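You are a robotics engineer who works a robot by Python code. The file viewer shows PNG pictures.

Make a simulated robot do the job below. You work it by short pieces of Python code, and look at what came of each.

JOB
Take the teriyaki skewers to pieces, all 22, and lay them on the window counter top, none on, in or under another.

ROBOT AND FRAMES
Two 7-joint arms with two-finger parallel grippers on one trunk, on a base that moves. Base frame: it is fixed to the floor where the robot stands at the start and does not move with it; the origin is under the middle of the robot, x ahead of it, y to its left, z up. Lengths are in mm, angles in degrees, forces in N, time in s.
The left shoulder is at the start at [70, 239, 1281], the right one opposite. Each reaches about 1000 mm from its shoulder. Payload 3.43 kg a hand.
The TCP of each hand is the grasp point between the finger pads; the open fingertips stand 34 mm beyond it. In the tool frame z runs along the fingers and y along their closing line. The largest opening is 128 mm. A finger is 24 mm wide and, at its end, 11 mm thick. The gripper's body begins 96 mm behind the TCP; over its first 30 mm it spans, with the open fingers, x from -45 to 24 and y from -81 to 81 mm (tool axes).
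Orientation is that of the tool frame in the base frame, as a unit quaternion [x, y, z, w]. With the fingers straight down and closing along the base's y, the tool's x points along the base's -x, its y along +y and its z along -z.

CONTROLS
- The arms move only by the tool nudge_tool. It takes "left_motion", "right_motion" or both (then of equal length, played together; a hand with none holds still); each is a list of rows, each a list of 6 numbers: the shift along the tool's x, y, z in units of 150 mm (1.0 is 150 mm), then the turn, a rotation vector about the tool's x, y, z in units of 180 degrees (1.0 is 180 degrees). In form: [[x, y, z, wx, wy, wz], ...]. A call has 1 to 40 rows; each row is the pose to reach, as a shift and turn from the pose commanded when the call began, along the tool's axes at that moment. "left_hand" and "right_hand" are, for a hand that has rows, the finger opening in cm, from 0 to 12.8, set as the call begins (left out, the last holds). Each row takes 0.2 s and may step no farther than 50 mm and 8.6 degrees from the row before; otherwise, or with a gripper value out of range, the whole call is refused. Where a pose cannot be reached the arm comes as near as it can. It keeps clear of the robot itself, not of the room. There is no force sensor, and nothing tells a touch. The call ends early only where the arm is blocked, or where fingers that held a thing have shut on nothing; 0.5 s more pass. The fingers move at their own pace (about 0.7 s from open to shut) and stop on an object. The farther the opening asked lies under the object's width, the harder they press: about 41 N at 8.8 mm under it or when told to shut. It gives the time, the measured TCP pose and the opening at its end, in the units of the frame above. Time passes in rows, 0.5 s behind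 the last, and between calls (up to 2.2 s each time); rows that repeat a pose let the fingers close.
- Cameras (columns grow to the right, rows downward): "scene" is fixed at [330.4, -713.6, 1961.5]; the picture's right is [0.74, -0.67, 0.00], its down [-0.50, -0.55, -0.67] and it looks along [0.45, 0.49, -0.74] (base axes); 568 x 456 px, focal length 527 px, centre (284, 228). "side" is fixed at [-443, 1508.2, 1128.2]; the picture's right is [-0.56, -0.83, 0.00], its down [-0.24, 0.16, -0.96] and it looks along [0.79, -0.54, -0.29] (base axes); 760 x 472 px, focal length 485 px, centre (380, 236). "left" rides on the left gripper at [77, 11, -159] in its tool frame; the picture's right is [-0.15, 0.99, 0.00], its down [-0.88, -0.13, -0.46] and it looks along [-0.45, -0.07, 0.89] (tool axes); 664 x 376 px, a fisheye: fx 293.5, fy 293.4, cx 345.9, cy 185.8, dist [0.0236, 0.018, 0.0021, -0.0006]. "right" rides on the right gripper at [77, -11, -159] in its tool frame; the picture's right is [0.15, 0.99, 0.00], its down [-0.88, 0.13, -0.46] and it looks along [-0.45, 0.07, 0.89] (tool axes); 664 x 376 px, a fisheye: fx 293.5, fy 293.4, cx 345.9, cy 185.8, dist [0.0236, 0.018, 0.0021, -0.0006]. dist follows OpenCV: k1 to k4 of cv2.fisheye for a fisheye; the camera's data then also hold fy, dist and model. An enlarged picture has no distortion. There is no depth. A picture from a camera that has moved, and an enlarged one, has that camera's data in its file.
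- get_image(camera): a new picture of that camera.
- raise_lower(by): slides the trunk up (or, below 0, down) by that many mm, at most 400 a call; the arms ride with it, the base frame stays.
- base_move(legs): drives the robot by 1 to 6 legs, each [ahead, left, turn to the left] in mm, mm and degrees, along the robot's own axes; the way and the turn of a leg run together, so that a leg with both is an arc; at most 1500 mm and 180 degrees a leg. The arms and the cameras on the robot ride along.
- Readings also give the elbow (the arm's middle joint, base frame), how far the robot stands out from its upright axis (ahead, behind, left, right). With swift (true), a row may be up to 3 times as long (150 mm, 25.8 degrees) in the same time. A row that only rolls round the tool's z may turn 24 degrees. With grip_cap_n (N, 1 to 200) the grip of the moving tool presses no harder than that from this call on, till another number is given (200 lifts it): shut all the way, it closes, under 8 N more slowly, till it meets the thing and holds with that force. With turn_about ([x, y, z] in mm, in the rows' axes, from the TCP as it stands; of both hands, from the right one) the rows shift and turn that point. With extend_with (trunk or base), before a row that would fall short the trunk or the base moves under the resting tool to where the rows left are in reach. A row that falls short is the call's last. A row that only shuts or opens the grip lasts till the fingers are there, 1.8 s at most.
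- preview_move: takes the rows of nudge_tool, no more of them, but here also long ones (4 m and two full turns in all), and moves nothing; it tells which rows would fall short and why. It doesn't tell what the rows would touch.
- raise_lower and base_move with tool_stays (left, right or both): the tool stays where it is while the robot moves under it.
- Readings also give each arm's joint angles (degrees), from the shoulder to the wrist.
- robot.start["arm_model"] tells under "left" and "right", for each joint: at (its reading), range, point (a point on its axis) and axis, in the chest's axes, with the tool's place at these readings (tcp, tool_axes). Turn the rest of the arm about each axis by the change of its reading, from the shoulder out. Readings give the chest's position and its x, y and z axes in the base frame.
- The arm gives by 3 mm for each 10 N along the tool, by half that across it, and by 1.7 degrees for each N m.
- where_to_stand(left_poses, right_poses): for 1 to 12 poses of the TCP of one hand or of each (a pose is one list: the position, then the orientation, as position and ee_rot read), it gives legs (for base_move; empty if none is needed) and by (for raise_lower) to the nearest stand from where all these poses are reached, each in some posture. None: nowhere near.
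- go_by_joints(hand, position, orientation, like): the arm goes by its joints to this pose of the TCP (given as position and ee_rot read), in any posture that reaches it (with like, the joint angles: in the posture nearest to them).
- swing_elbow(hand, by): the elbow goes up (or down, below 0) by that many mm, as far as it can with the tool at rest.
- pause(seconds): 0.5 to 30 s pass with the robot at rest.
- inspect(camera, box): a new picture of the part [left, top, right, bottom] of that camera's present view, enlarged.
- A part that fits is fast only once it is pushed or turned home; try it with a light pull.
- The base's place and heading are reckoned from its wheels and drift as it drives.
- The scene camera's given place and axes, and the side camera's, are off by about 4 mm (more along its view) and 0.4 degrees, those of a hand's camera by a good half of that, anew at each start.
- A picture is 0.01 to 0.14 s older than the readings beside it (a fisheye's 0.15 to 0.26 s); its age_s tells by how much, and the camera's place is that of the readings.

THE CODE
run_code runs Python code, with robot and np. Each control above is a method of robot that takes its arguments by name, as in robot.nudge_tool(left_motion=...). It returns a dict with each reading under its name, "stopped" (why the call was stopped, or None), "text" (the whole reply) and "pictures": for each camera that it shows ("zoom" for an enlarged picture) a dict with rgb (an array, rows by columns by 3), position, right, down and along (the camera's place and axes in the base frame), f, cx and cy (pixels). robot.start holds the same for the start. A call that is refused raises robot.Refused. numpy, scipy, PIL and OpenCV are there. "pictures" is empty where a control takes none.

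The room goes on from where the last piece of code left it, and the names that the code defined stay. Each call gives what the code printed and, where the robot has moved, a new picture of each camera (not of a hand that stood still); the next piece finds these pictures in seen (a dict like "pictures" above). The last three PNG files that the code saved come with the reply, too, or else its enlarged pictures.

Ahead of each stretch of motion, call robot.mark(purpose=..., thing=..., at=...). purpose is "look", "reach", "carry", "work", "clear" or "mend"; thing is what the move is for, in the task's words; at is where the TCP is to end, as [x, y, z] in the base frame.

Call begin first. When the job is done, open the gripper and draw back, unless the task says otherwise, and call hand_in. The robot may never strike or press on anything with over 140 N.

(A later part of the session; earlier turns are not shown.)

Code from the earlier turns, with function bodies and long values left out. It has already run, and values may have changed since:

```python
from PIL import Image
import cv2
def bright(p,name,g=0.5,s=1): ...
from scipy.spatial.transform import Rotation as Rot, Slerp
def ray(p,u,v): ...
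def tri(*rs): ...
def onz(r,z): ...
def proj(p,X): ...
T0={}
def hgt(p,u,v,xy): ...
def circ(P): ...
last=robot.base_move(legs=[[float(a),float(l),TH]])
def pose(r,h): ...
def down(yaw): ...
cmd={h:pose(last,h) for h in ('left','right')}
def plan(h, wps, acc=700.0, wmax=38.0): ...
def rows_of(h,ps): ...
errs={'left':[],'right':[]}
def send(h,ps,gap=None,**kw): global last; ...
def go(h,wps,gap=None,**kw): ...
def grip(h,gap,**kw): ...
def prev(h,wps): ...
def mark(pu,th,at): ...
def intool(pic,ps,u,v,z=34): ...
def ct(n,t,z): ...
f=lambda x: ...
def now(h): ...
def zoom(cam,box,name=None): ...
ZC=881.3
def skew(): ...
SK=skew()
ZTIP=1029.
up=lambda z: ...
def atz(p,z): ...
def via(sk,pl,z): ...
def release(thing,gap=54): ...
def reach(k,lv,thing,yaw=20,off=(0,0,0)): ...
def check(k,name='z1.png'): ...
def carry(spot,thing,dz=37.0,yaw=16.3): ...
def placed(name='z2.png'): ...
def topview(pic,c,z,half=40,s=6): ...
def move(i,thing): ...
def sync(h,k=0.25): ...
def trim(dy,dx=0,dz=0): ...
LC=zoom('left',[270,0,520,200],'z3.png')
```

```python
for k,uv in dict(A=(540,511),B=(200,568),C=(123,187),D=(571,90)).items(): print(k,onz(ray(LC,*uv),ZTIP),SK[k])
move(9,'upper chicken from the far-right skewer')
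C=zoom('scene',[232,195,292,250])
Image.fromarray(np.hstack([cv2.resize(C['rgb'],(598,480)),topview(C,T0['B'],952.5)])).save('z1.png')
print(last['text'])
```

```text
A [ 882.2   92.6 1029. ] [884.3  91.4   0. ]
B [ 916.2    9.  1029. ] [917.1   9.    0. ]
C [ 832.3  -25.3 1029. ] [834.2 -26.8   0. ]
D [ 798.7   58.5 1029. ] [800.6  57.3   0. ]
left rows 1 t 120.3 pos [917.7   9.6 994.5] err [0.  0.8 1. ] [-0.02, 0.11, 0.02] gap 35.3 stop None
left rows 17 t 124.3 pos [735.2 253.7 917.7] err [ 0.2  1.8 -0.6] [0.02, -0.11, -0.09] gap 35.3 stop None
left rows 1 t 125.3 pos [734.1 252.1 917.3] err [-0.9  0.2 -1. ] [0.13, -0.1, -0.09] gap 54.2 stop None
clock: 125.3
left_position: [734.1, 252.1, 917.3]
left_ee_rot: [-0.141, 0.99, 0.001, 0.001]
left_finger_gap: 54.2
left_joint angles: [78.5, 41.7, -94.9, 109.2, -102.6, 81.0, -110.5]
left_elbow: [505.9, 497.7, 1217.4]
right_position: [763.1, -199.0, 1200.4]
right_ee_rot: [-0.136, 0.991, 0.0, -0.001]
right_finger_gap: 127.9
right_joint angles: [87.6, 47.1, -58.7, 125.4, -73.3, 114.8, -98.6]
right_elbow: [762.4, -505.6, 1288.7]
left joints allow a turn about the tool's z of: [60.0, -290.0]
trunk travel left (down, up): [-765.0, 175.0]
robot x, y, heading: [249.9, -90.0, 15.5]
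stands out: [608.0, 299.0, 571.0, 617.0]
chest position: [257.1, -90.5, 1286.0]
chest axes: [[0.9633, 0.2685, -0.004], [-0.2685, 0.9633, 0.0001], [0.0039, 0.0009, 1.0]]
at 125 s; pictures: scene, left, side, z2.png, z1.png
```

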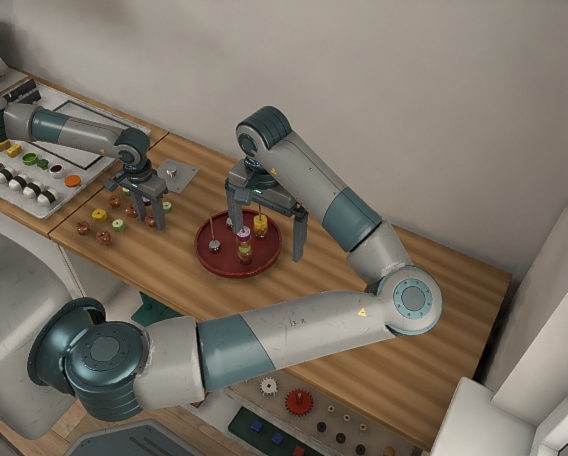

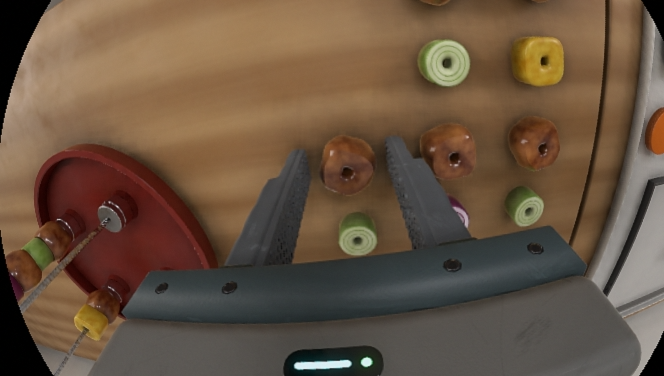

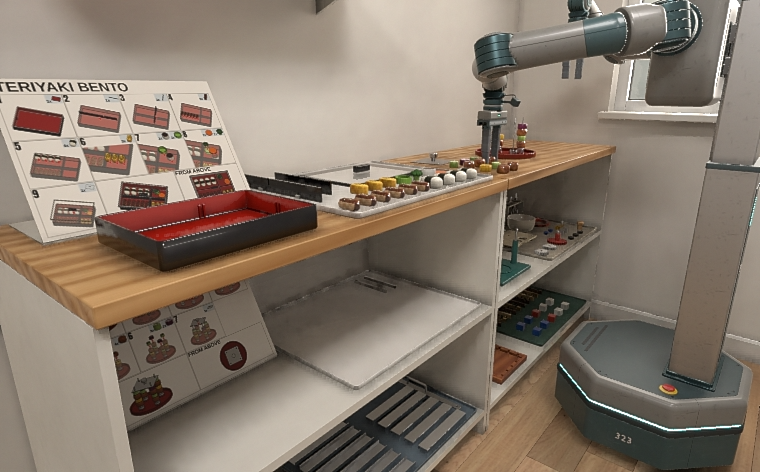

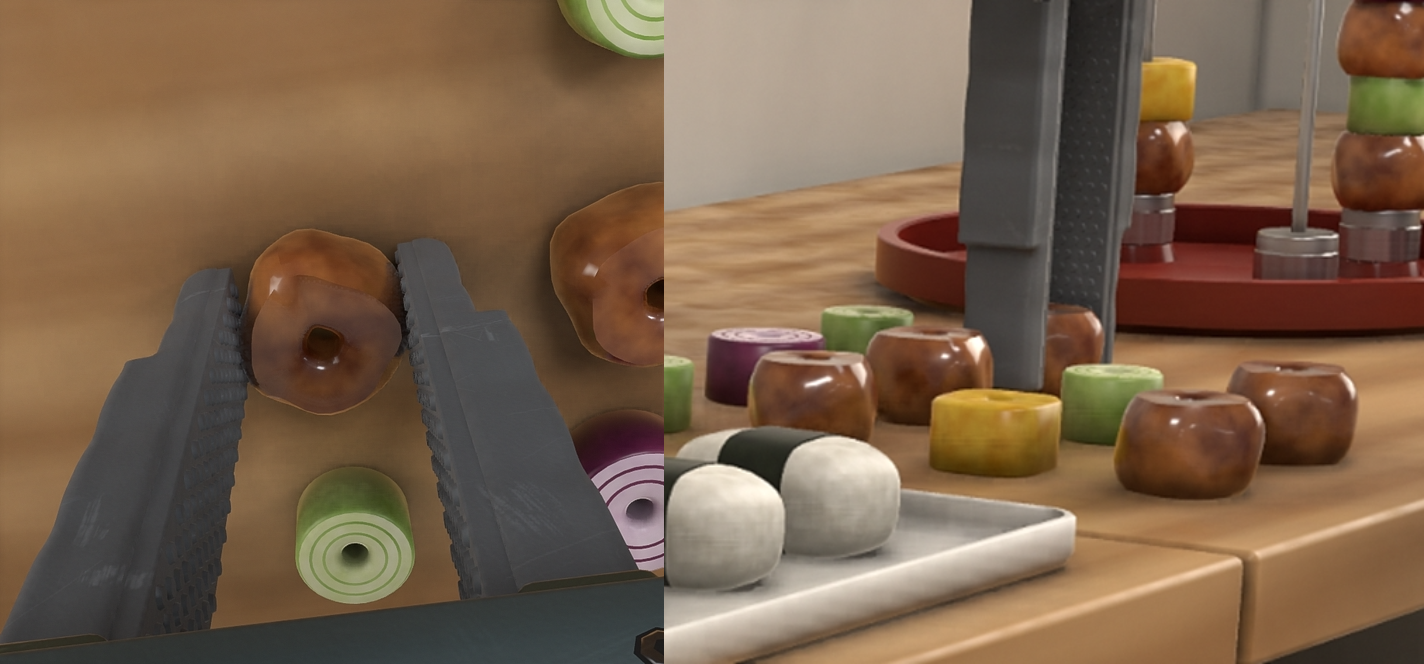

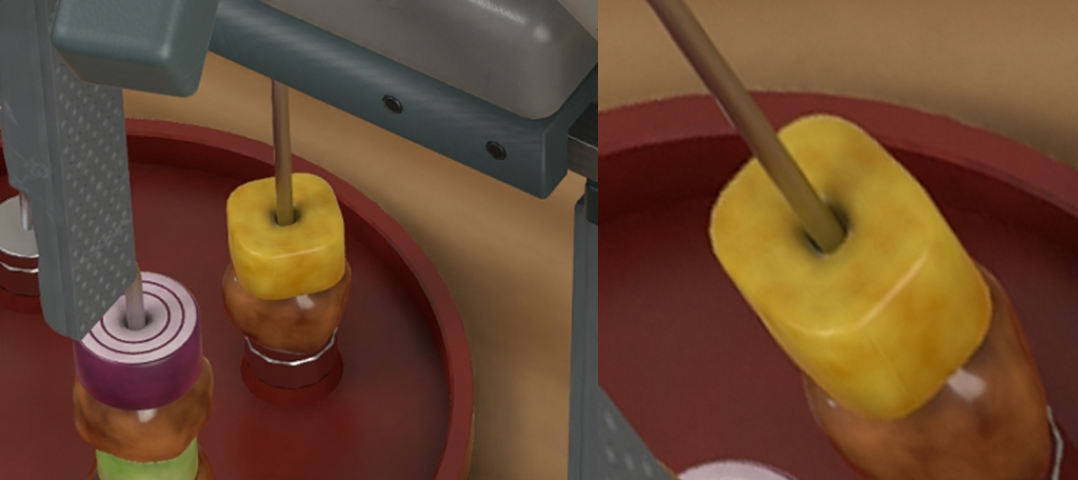

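```python
g=atz(SK['B'],974);p=cmd['left'][0]
prev('left',[(p+up(70),None,200,35),(via(g,p,1095),down(56),230,60),(atz(g,1102),None,220,24),(g,None,150,0)])
reach('B',2,'pineapple on the far-right skewer',yaw=56,off=(0,0,-0.5))
L=check('B')
```

```text
every row is in reach
left rows 17 t 129.7 pos [916.5   9.6 973. ] err [-0.6  0.6 -0.5] [0.0, 0.0, 0.21] gap 54.2 stop None
at 130 s; pictures: scene, left, side, z1.png
```

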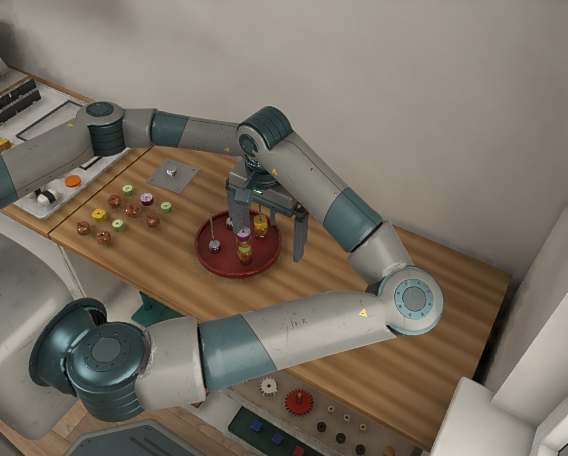

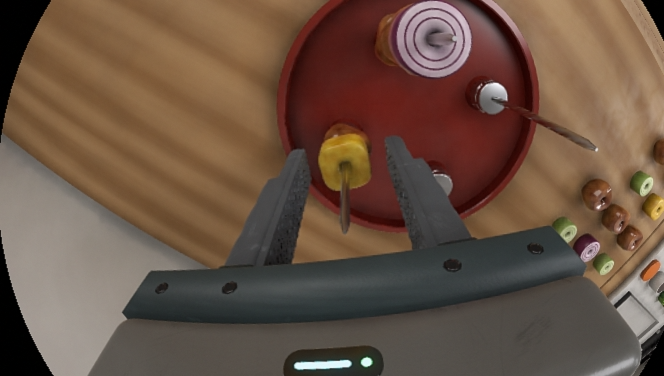

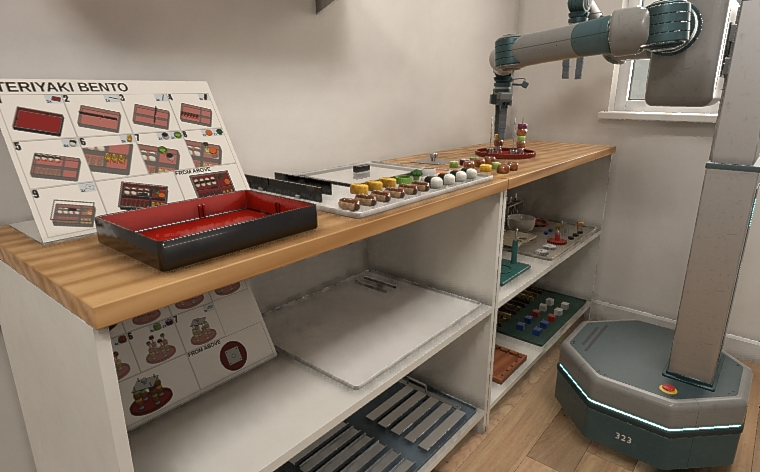

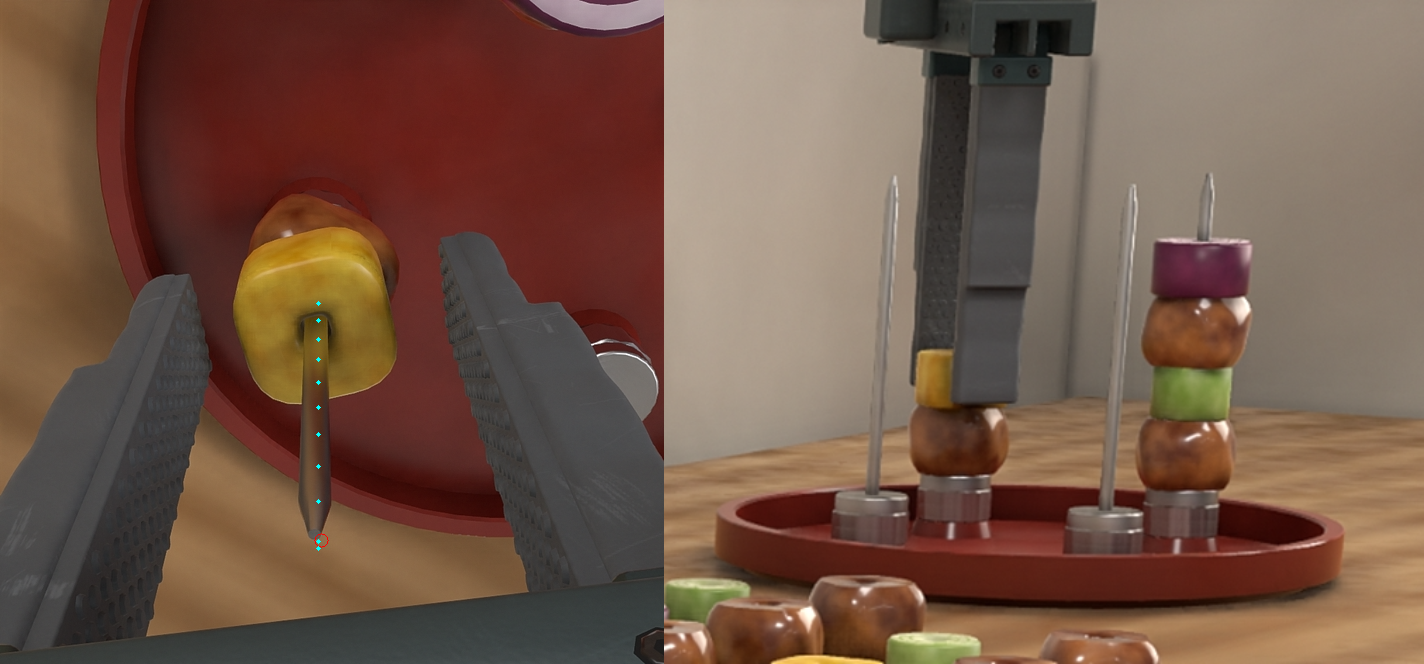

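```python
def carry(spot,thing,dz=37.0,yaw=16.3):
    p,R=cmd['left'];pl=atz(spot,ZC+dz)
    Rm=Slerp([0,1],Rot.concatenate([R,down(yaw)]))(0.65)
    mark('carry',thing,pl)
    go('left',[(atz(p,1102),None,110,20),(via(p,pl,1100),Rm,200,60),(pl+up(65),down(yaw),210,35),(pl+up(8),None,130,0),(pl,None,35,0)])
move(10,'pineapple from the far-right skewer')
reach('B',3,'lower chicken on the far-right skewer',off=(0,0,-0.3))
L=check('B')
```

```text
left rows 1 t 130.9 pos [916.8  10.  973.4] err [-0.2  0.8  0. ] [0.1, 0.05, 0.18] gap 33.8 stop None
left rows 19 t 135.3 pos [679.2 235.1 918.9] err [-0.1 -0.5  0.6] [0.21, 0.15, 0.14] gap 33.8 stop None
left rows 1 t 136.6 pos [679.  236.4 917.5] err [-0.3  0.8 -0.8] [-0.11, -0.02, 0.14] gap 53.7 stop None
left rows 16 t 140.5 pos [916.4   8.1 946.6] err [-0.7 -0.9 -1.1] [0.02, -0.11, -0.08] gap 53.7 stop None
at 140 s; pictures: scene, left, side, z2.png, z1.png
```

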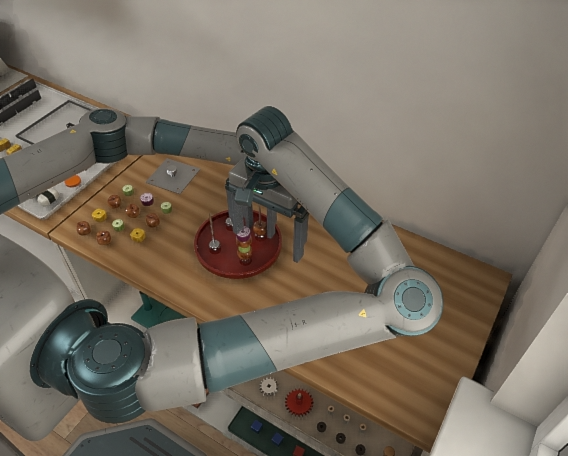

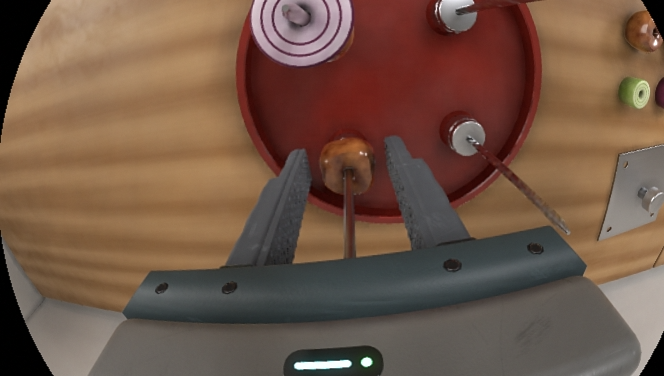

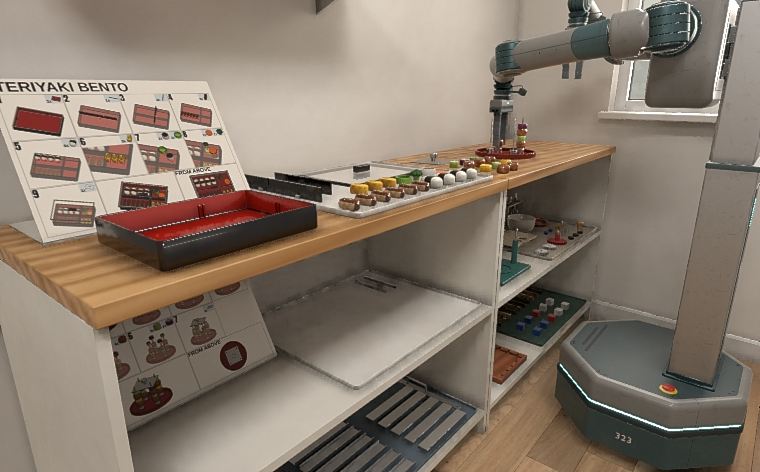

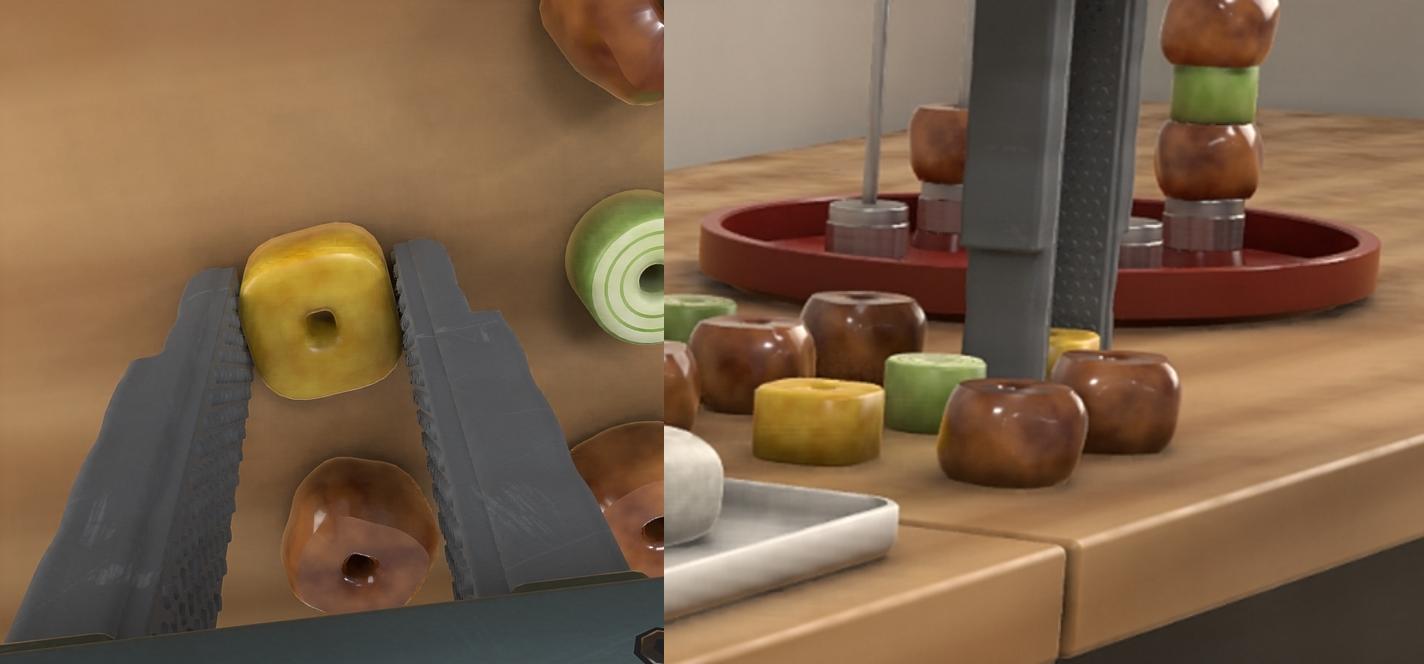

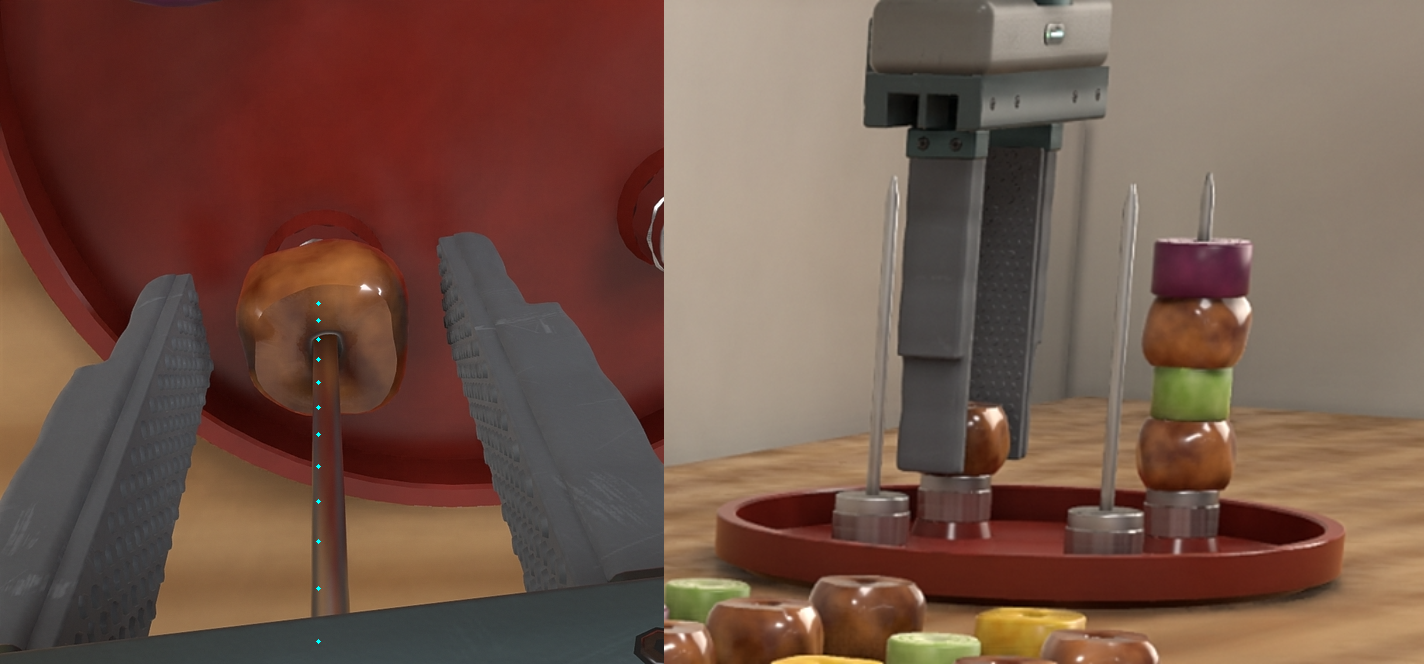

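```python
SK['C']=np.array([833.3,-25.2,0]);SK['A']=np.array([883.4,92.0,0]);SK['D']=np.array([799.8,58.0,0])
move(11,'lower chicken from the far-right skewer')
reach('C',0,'red onion on the near-right skewer')
L=check('C')
```

```text
left rows 1 t 142.3 pos [917.6   8.9 947.9] err [0.6 0.1 0.5] [0.11, 0.03, -0.07] gap 36.2 stop None
left rows 21 t 147.5 pos [623.9 222.  919.4] err [0.3 2.7 1.1] [0.0, 0.0, 0.14] gap 36.2 stop None
left rows 1 t 148.1 pos [624.2 220.7 920.7] err [0.6 1.4 2.4] [0.0, 0.0, 0.14] gap 54.3 stop None
left rows 14 t 151.9 pos [ 835.   -23.8 1021.8] err [1.7 1.4 1.3] [-0.02, 0.11, 0.04] gap 54.3 stop None
at 152 s; pictures: scene, left, side, z2.png, z1.png
```

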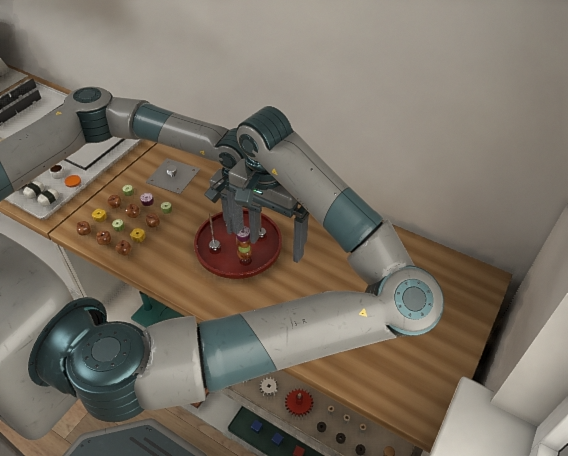

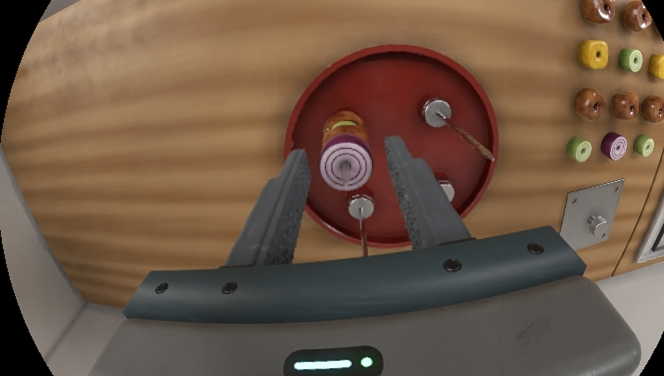

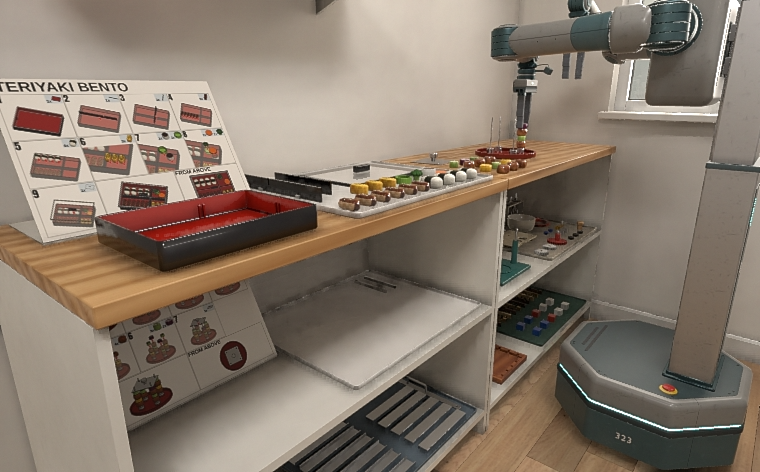

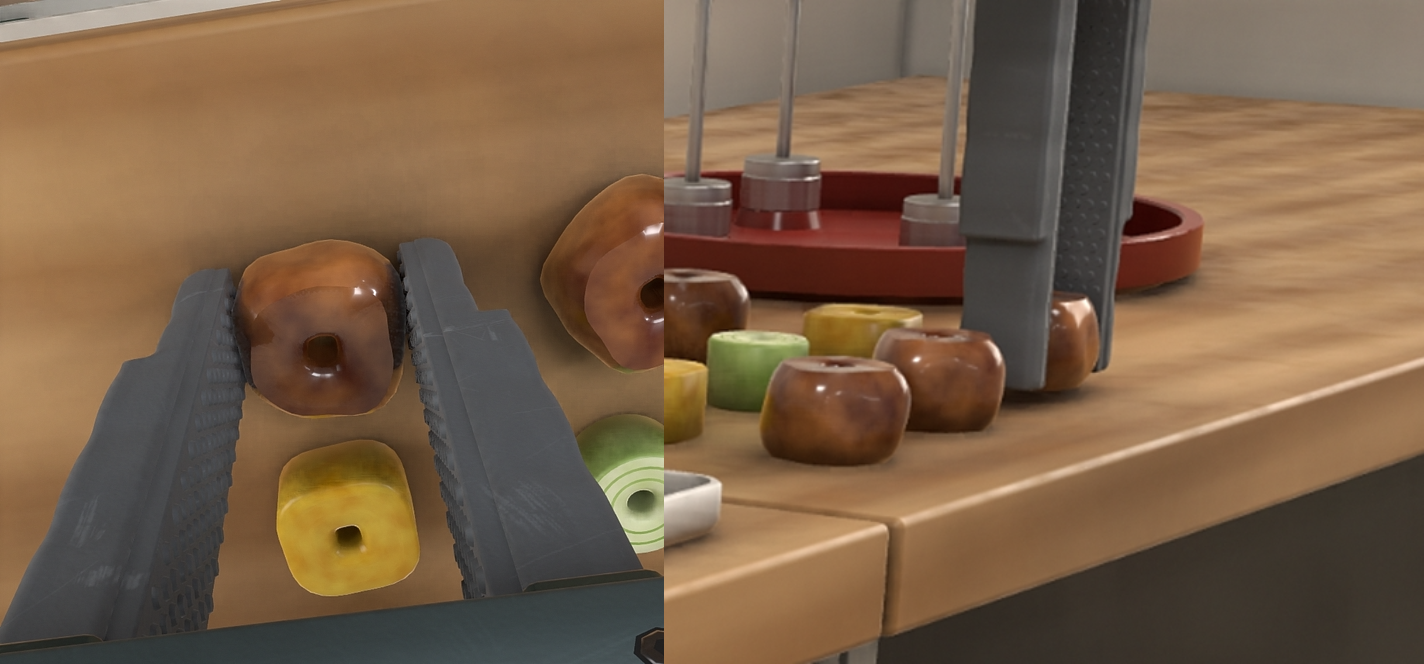

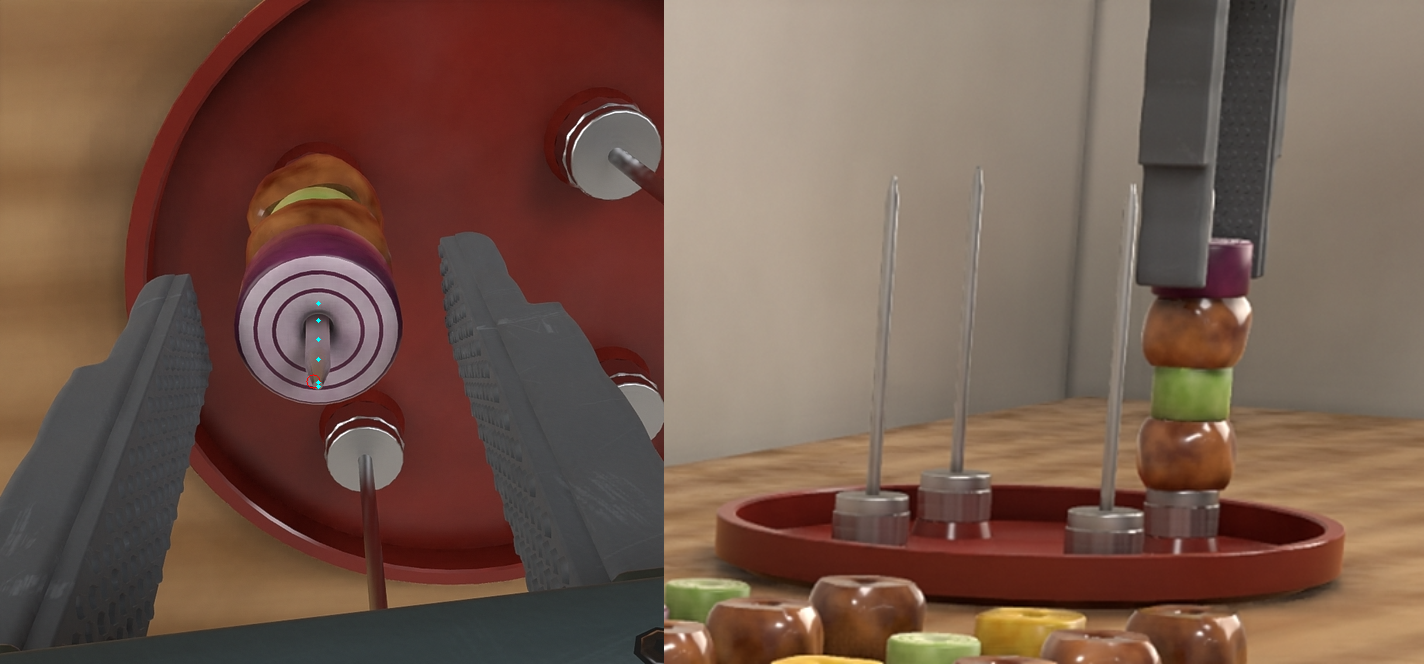

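```python
ZC=880.7
move(12,'red onion from the near-right skewer')
reach('C',1,'upper chicken on the near-right skewer')
L=check('C')
```

```text
left rows 1 t 153.2 pos [ 834.   -25.  1022.7] err [ 0.3 -0.1  1.9] [-0.13, 0.08, 0.03] gap 33.5 stop None
left rows 15 t 156.6 pos [809.7 200.8 919.5] err [-0.6 -0.2  1.8] [0.26, -0.19, 0.25] gap 33.5 stop None
left rows 1 t 157.2 pos [809.2 200.6 916.9] err [-1.1 -0.4 -0.8] [-0.15, 0.21, 0.14] gap 53.6 stop None
left rows 13 t 160.4 pos [833.7 -25.3 993.9] err [ 0.4 -0.1 -0.1] [-0.21, -0.15, 0.04] gap 53.6 stop None
at 160 s; pictures: scene, left, side, z2.png, z1.png
```

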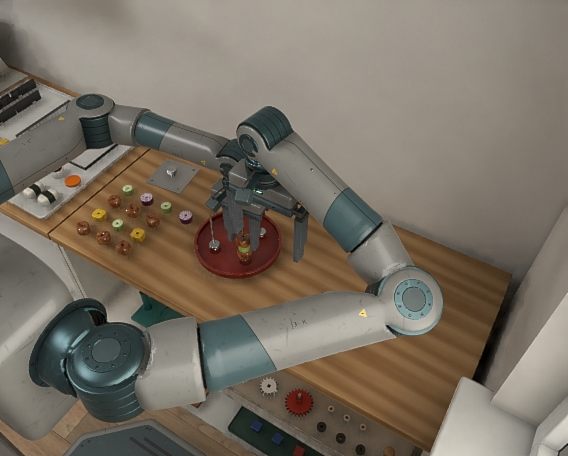

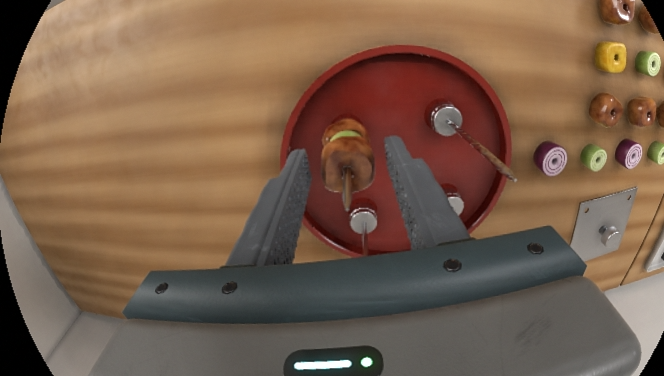

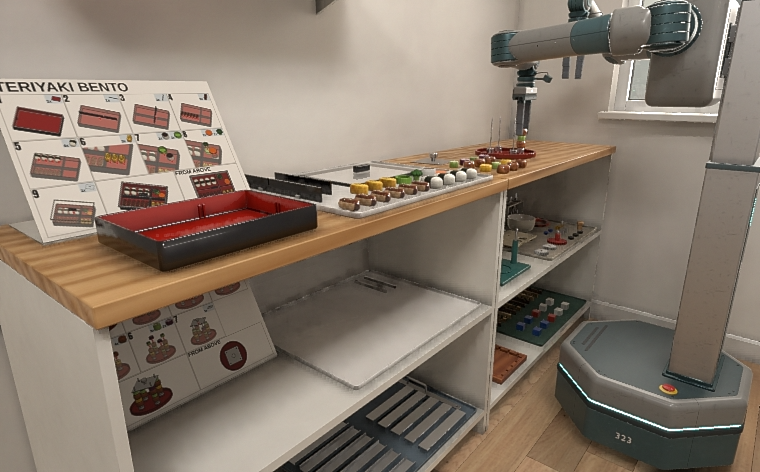

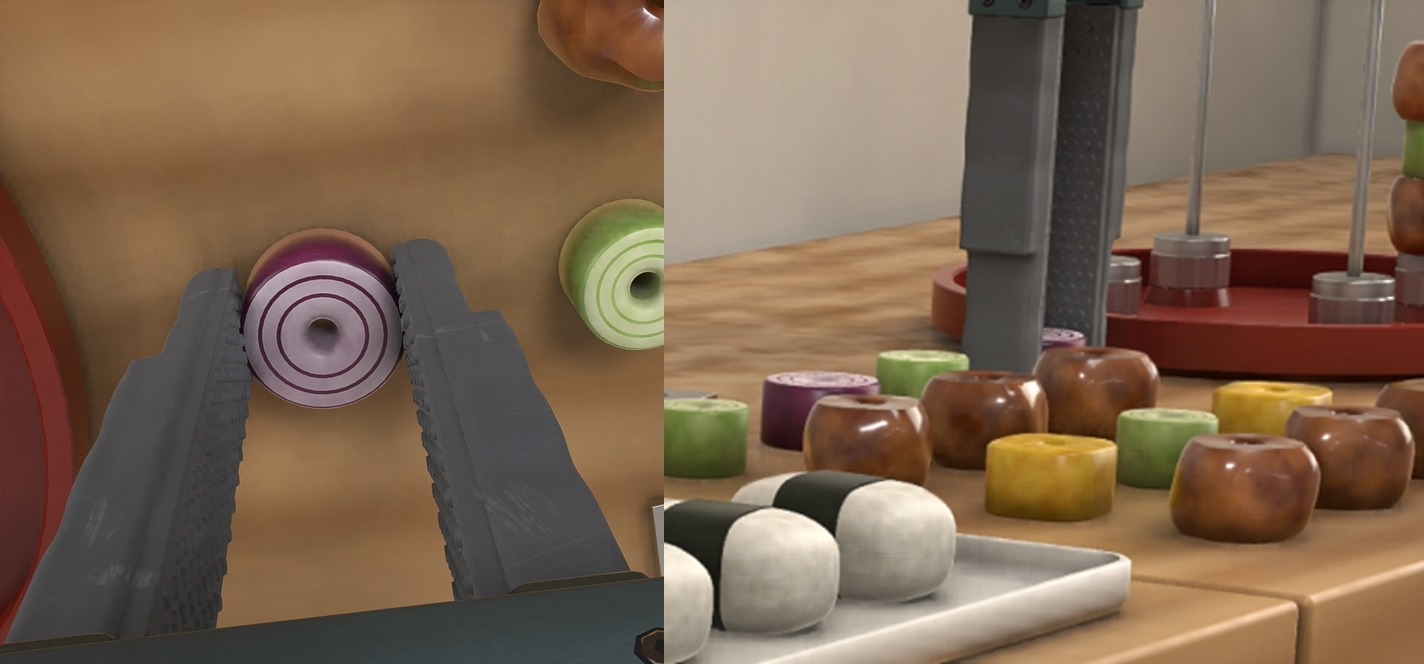

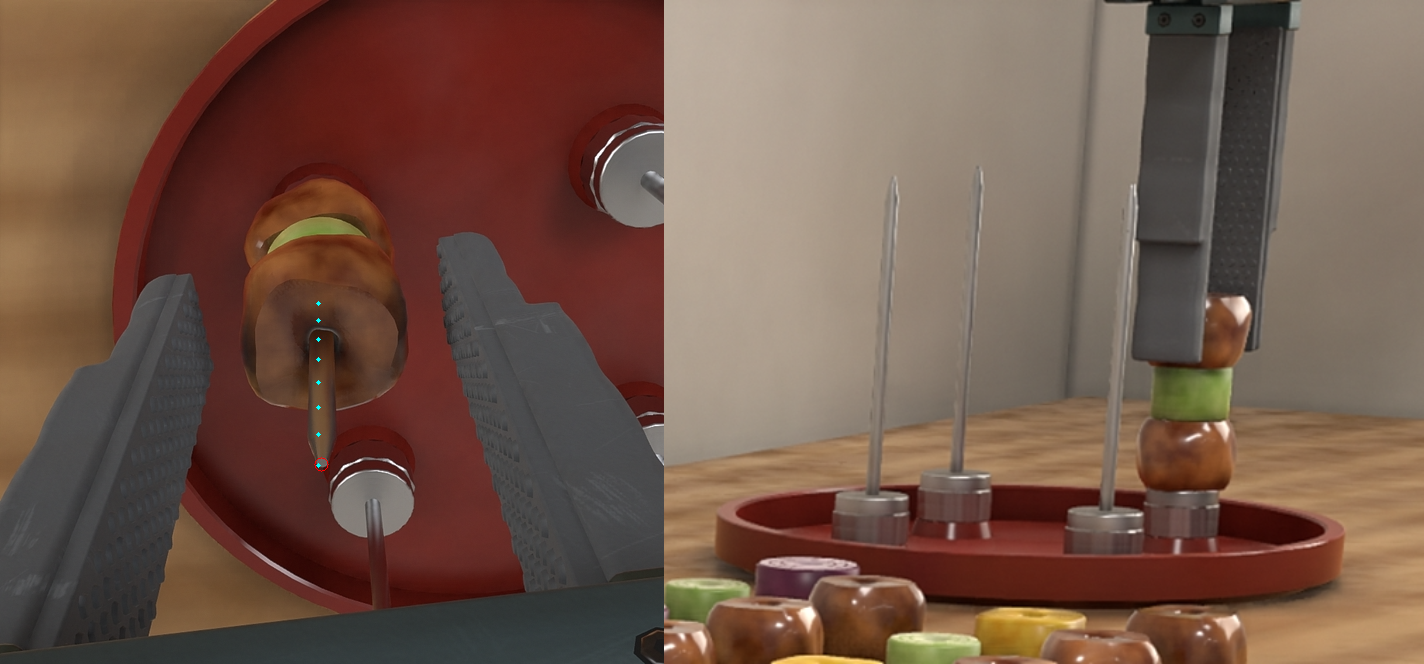

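```python
move(13,'upper chicken from the near-right skewer')
reach('C',2,'leek on the near-right skewer')
L=check('C')
```

```text
left rows 1 t 161.4 pos [833.7 -25.4 993.6] err [ 0.3 -0.2 -0.4] [-0.09, -0.0, 0.03] gap 37.0 stop None
left rows 16 t 165.3 pos [754.  185.7 916.3] err [-0.6  1.  -1.4] [0.11, 0.02, 0.25] gap 37.0 stop None
left rows 1 t 165.8 pos [753.7 185.5 916.3] err [-0.9  0.8 -1.4] [0.21, 0.15, 0.25] gap 53.9 stop None
left rows 14 t 169.2 pos [833.6 -25.6 974.2] err [ 0.3 -0.4  0.2] [-0.25, 0.07, -0.19] gap 53.9 stop None
at 169 s; pictures: scene, left, side, z2.png, z1.png
```

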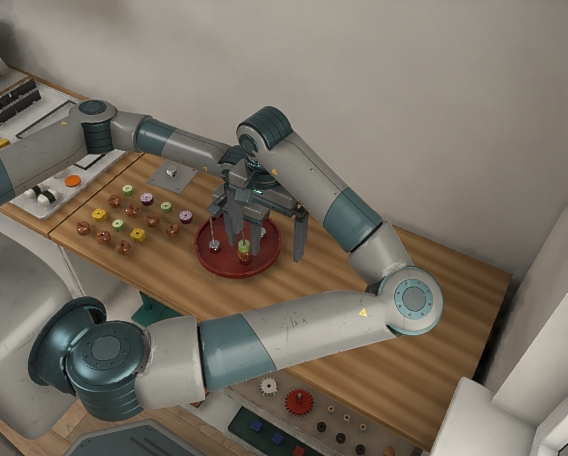

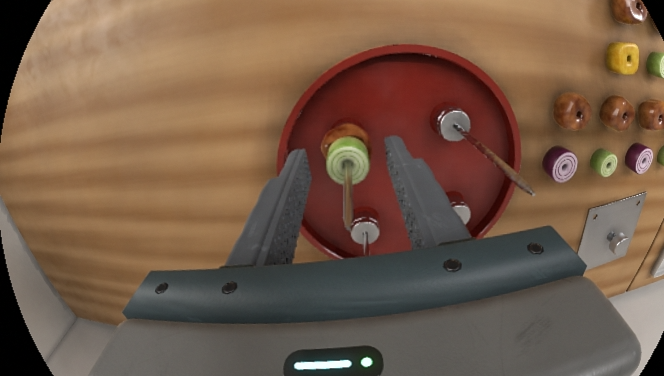

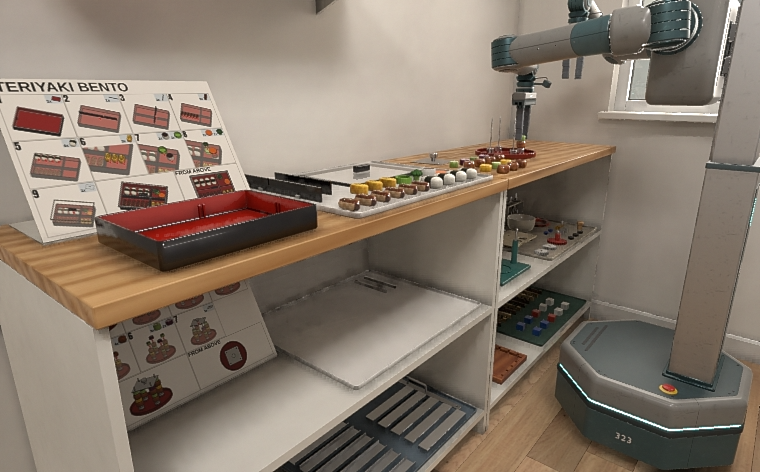

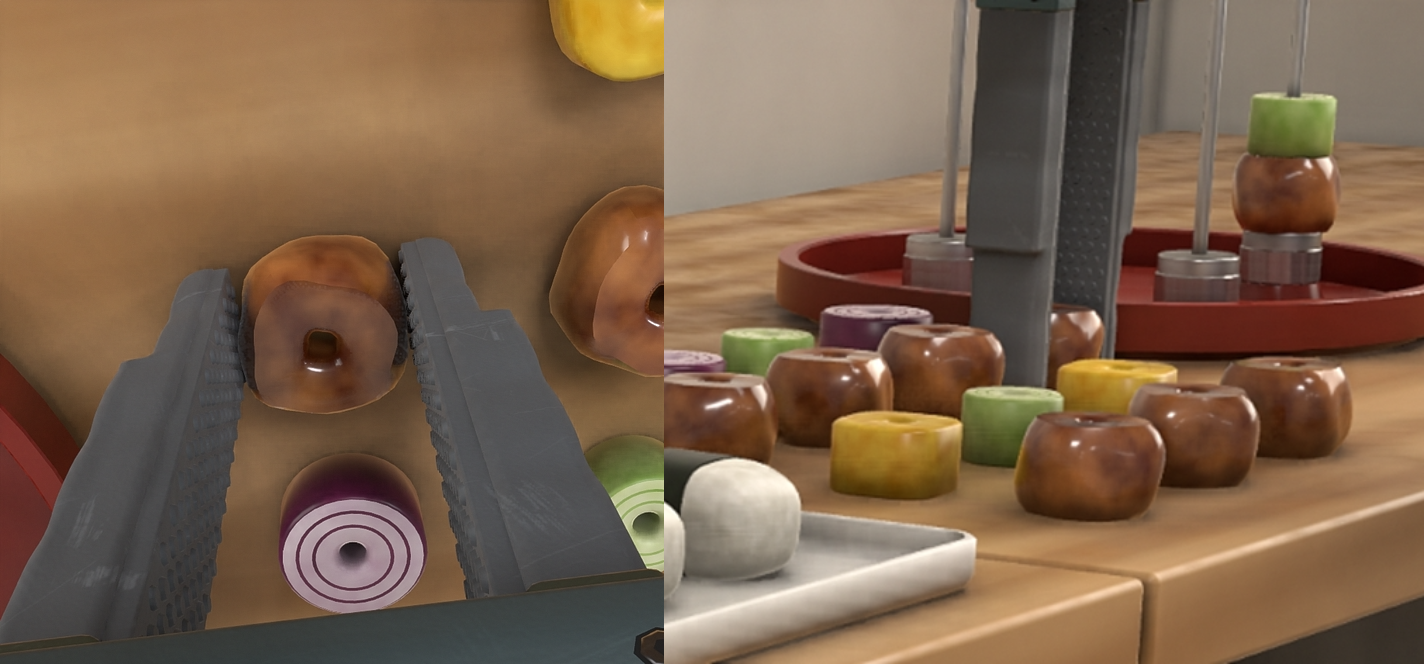

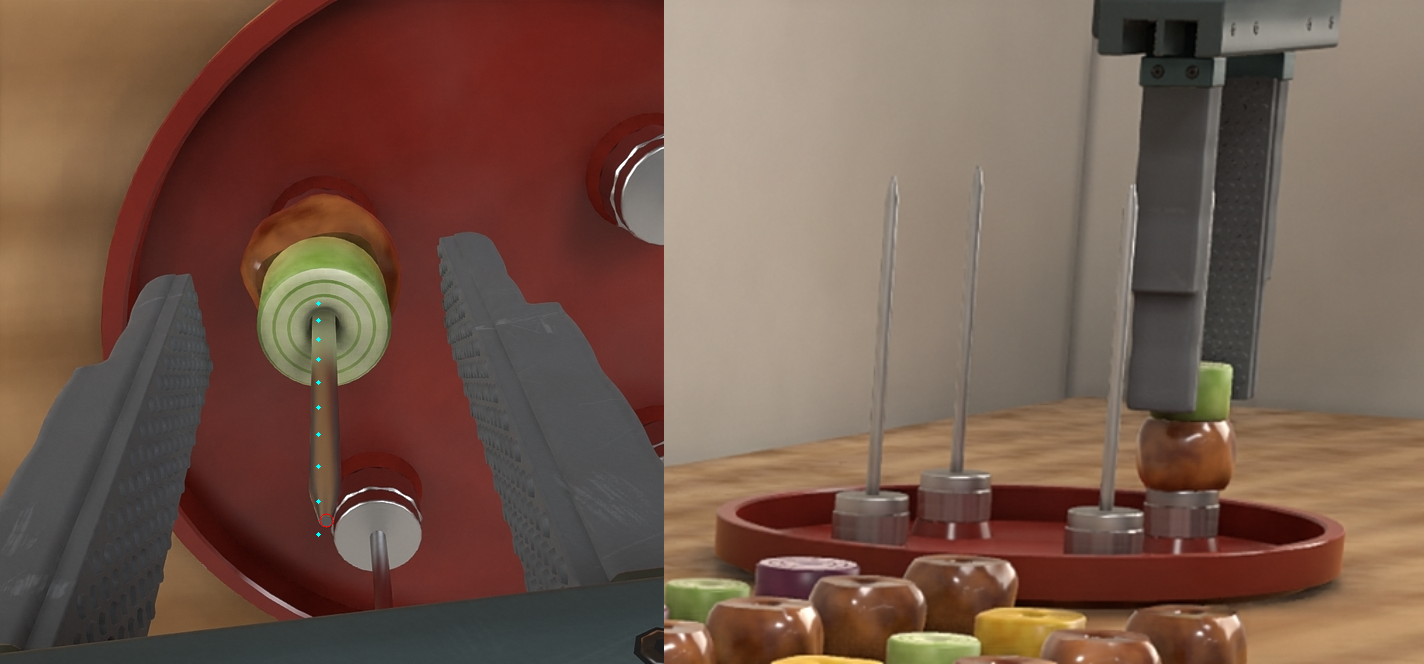

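```python
move(14,'leek from the near-right skewer')
reach('C',3,'lower chicken on the near-right skewer')
L=check('C')
H=zoom('left',[425,95,505,175],'z3.png')
```

```text
left rows 1 t 170.7 pos [833.3 -25.7 973.8] err [-0.1 -0.4 -0.2] [0.1, 0.24, -0.05] gap 27.3 stop None
left rows 17 t 174.5 pos [698.2 170.2 920.4] err [-0.7  1.8  2.7] [0.1, 0.13, 0.25] gap 26.1 stop None
left rows 1 t 175.5 pos [697.7 170.3 920.4] err [-1.2  1.9  2.7] [-0.23, -0.03, 0.25] gap 54.2 stop None
left rows 15 t 179.6 pos [833.  -24.5 947.2] err [-0.3  0.7 -0.8] [0.11, 0.02, -0.08] gap 54.2 stop None
at 180 s; pictures: scene, left, side, z2.png, z1.png, z3.png
```

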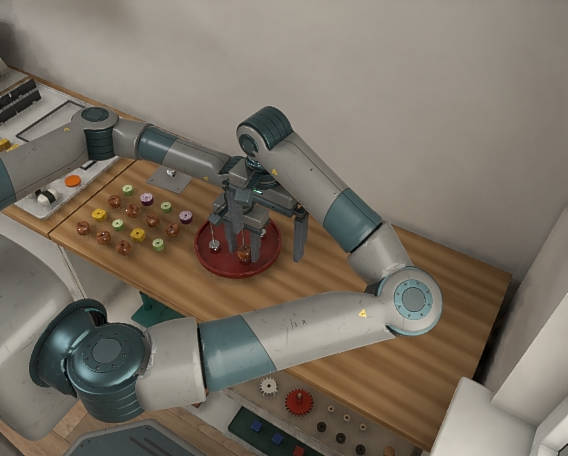

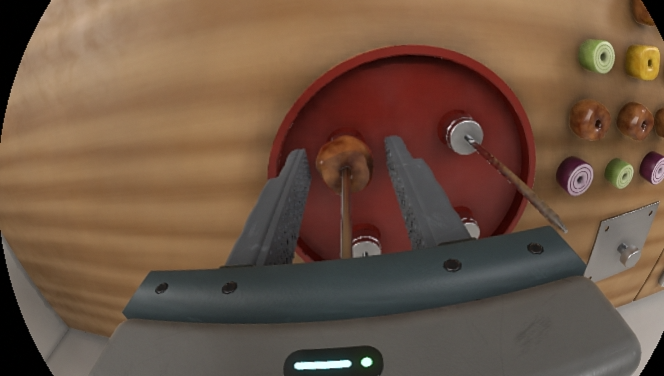

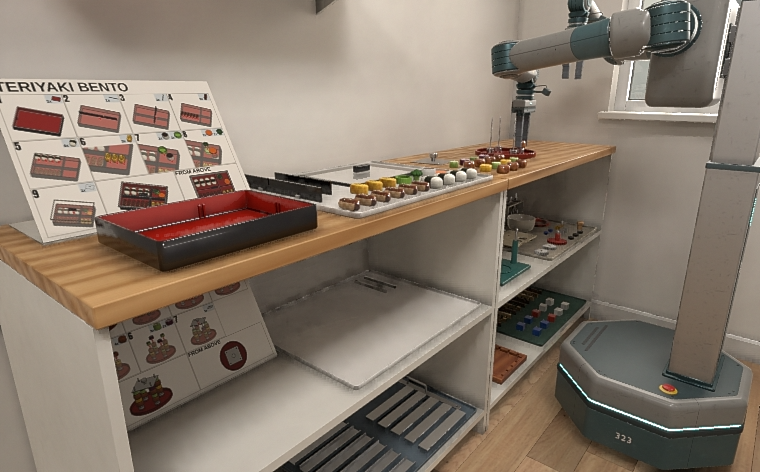

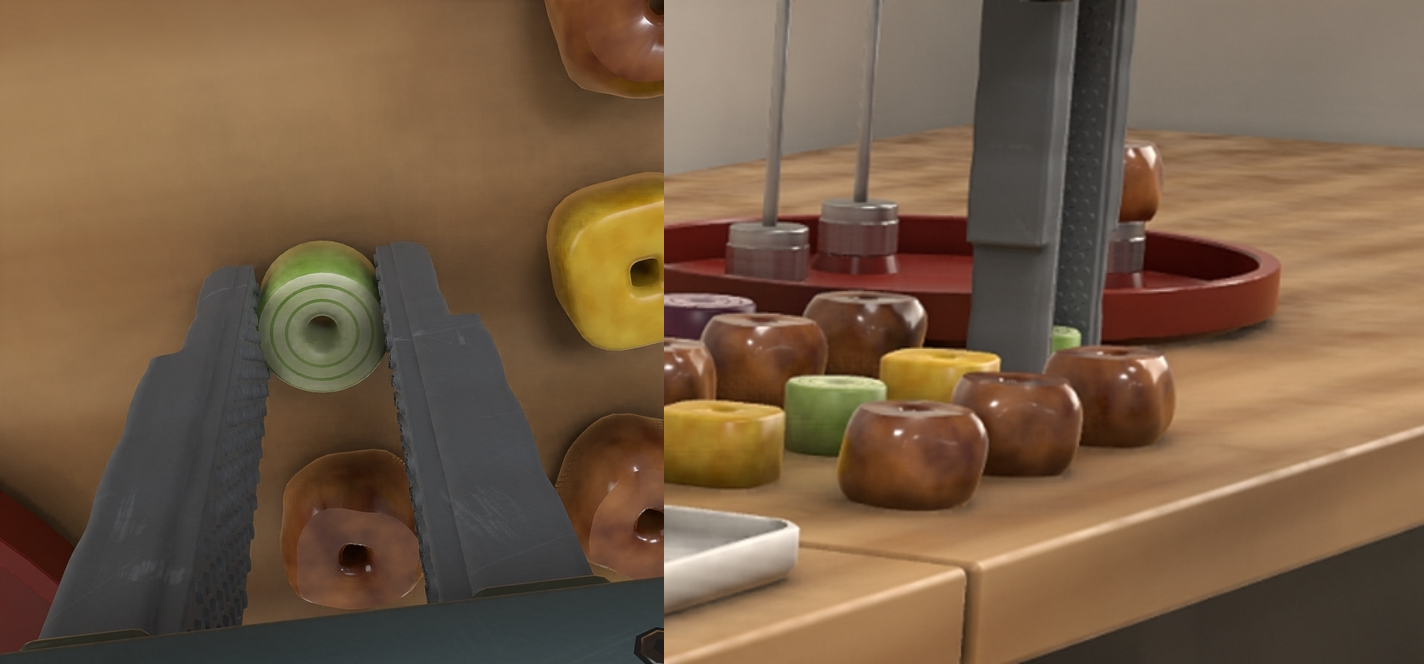

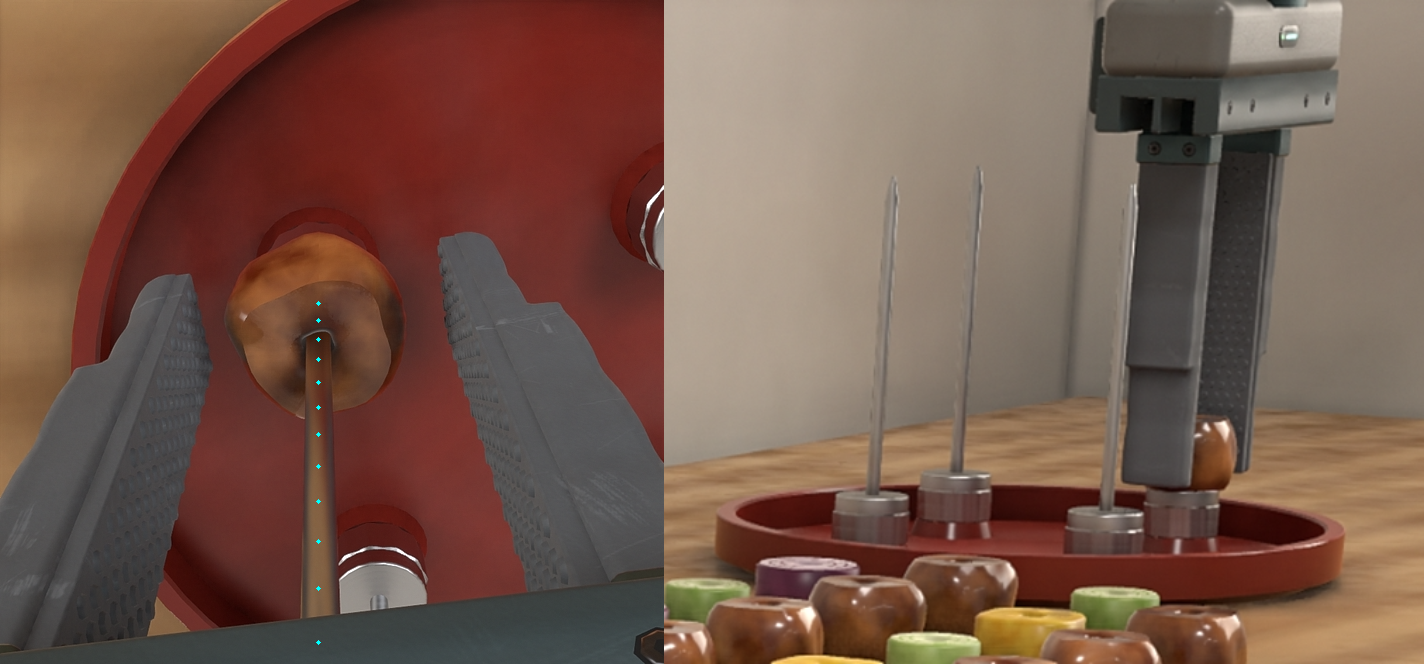

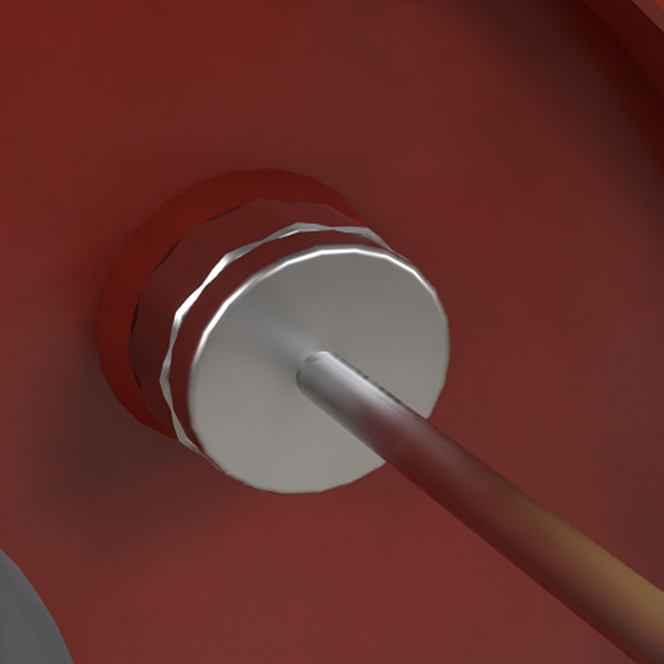

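```python
ZC=880.0
move(15,'lower chicken from the near-right skewer')
ZG=952.
p=cmd['left'][0];g=atz(SK['A'],ZG)
mark('reach','far-left skewer',g)
go('left',[(p+up(70),None,200,35),(atz(ct(-30,130,0),1092),down(20),230,50),(atz(g,1092),None,220,22),(g+up(14),None,150,0),(g,None,70,0)])
sync('left')
L=check('A')
SS=[ct(155,203,0),ct(155,138,0),ct(85,203,0),ct(88,138,0)]
for s_ in SS[:2]:prev('left',[(atz(s_,940),down(16.3),200,0),(atz(s_,1090),None,200,0)])
```

```text
left rows 1 t 180.9 pos [833.  -24.5 947.1] err [-0.2  0.5 -0.7] [0.19, 0.15, -0.07] gap 34.7 stop None
left rows 19 t 185.2 pos [643.  152.5 917.8] err [-0.3  0.4  0.8] [0.23, 0.03, 0.14] gap 34.7 stop None
left rows 1 t 186.6 pos [643.5 152.5 917.3] err [0.2 0.4 0.3] [-0.06, -0.36, 0.25] gap 54.3 stop None
left rows 14 t 190.4 pos [882.9  91.4 950.8] err [-0.5 -0.6 -1.2] [0.02, -0.11, 0.04] gap 54.3 stop None
every row is in reach
every row is in reach
at 190 s; pictures: scene, left, side, z2.png, z1.png
```

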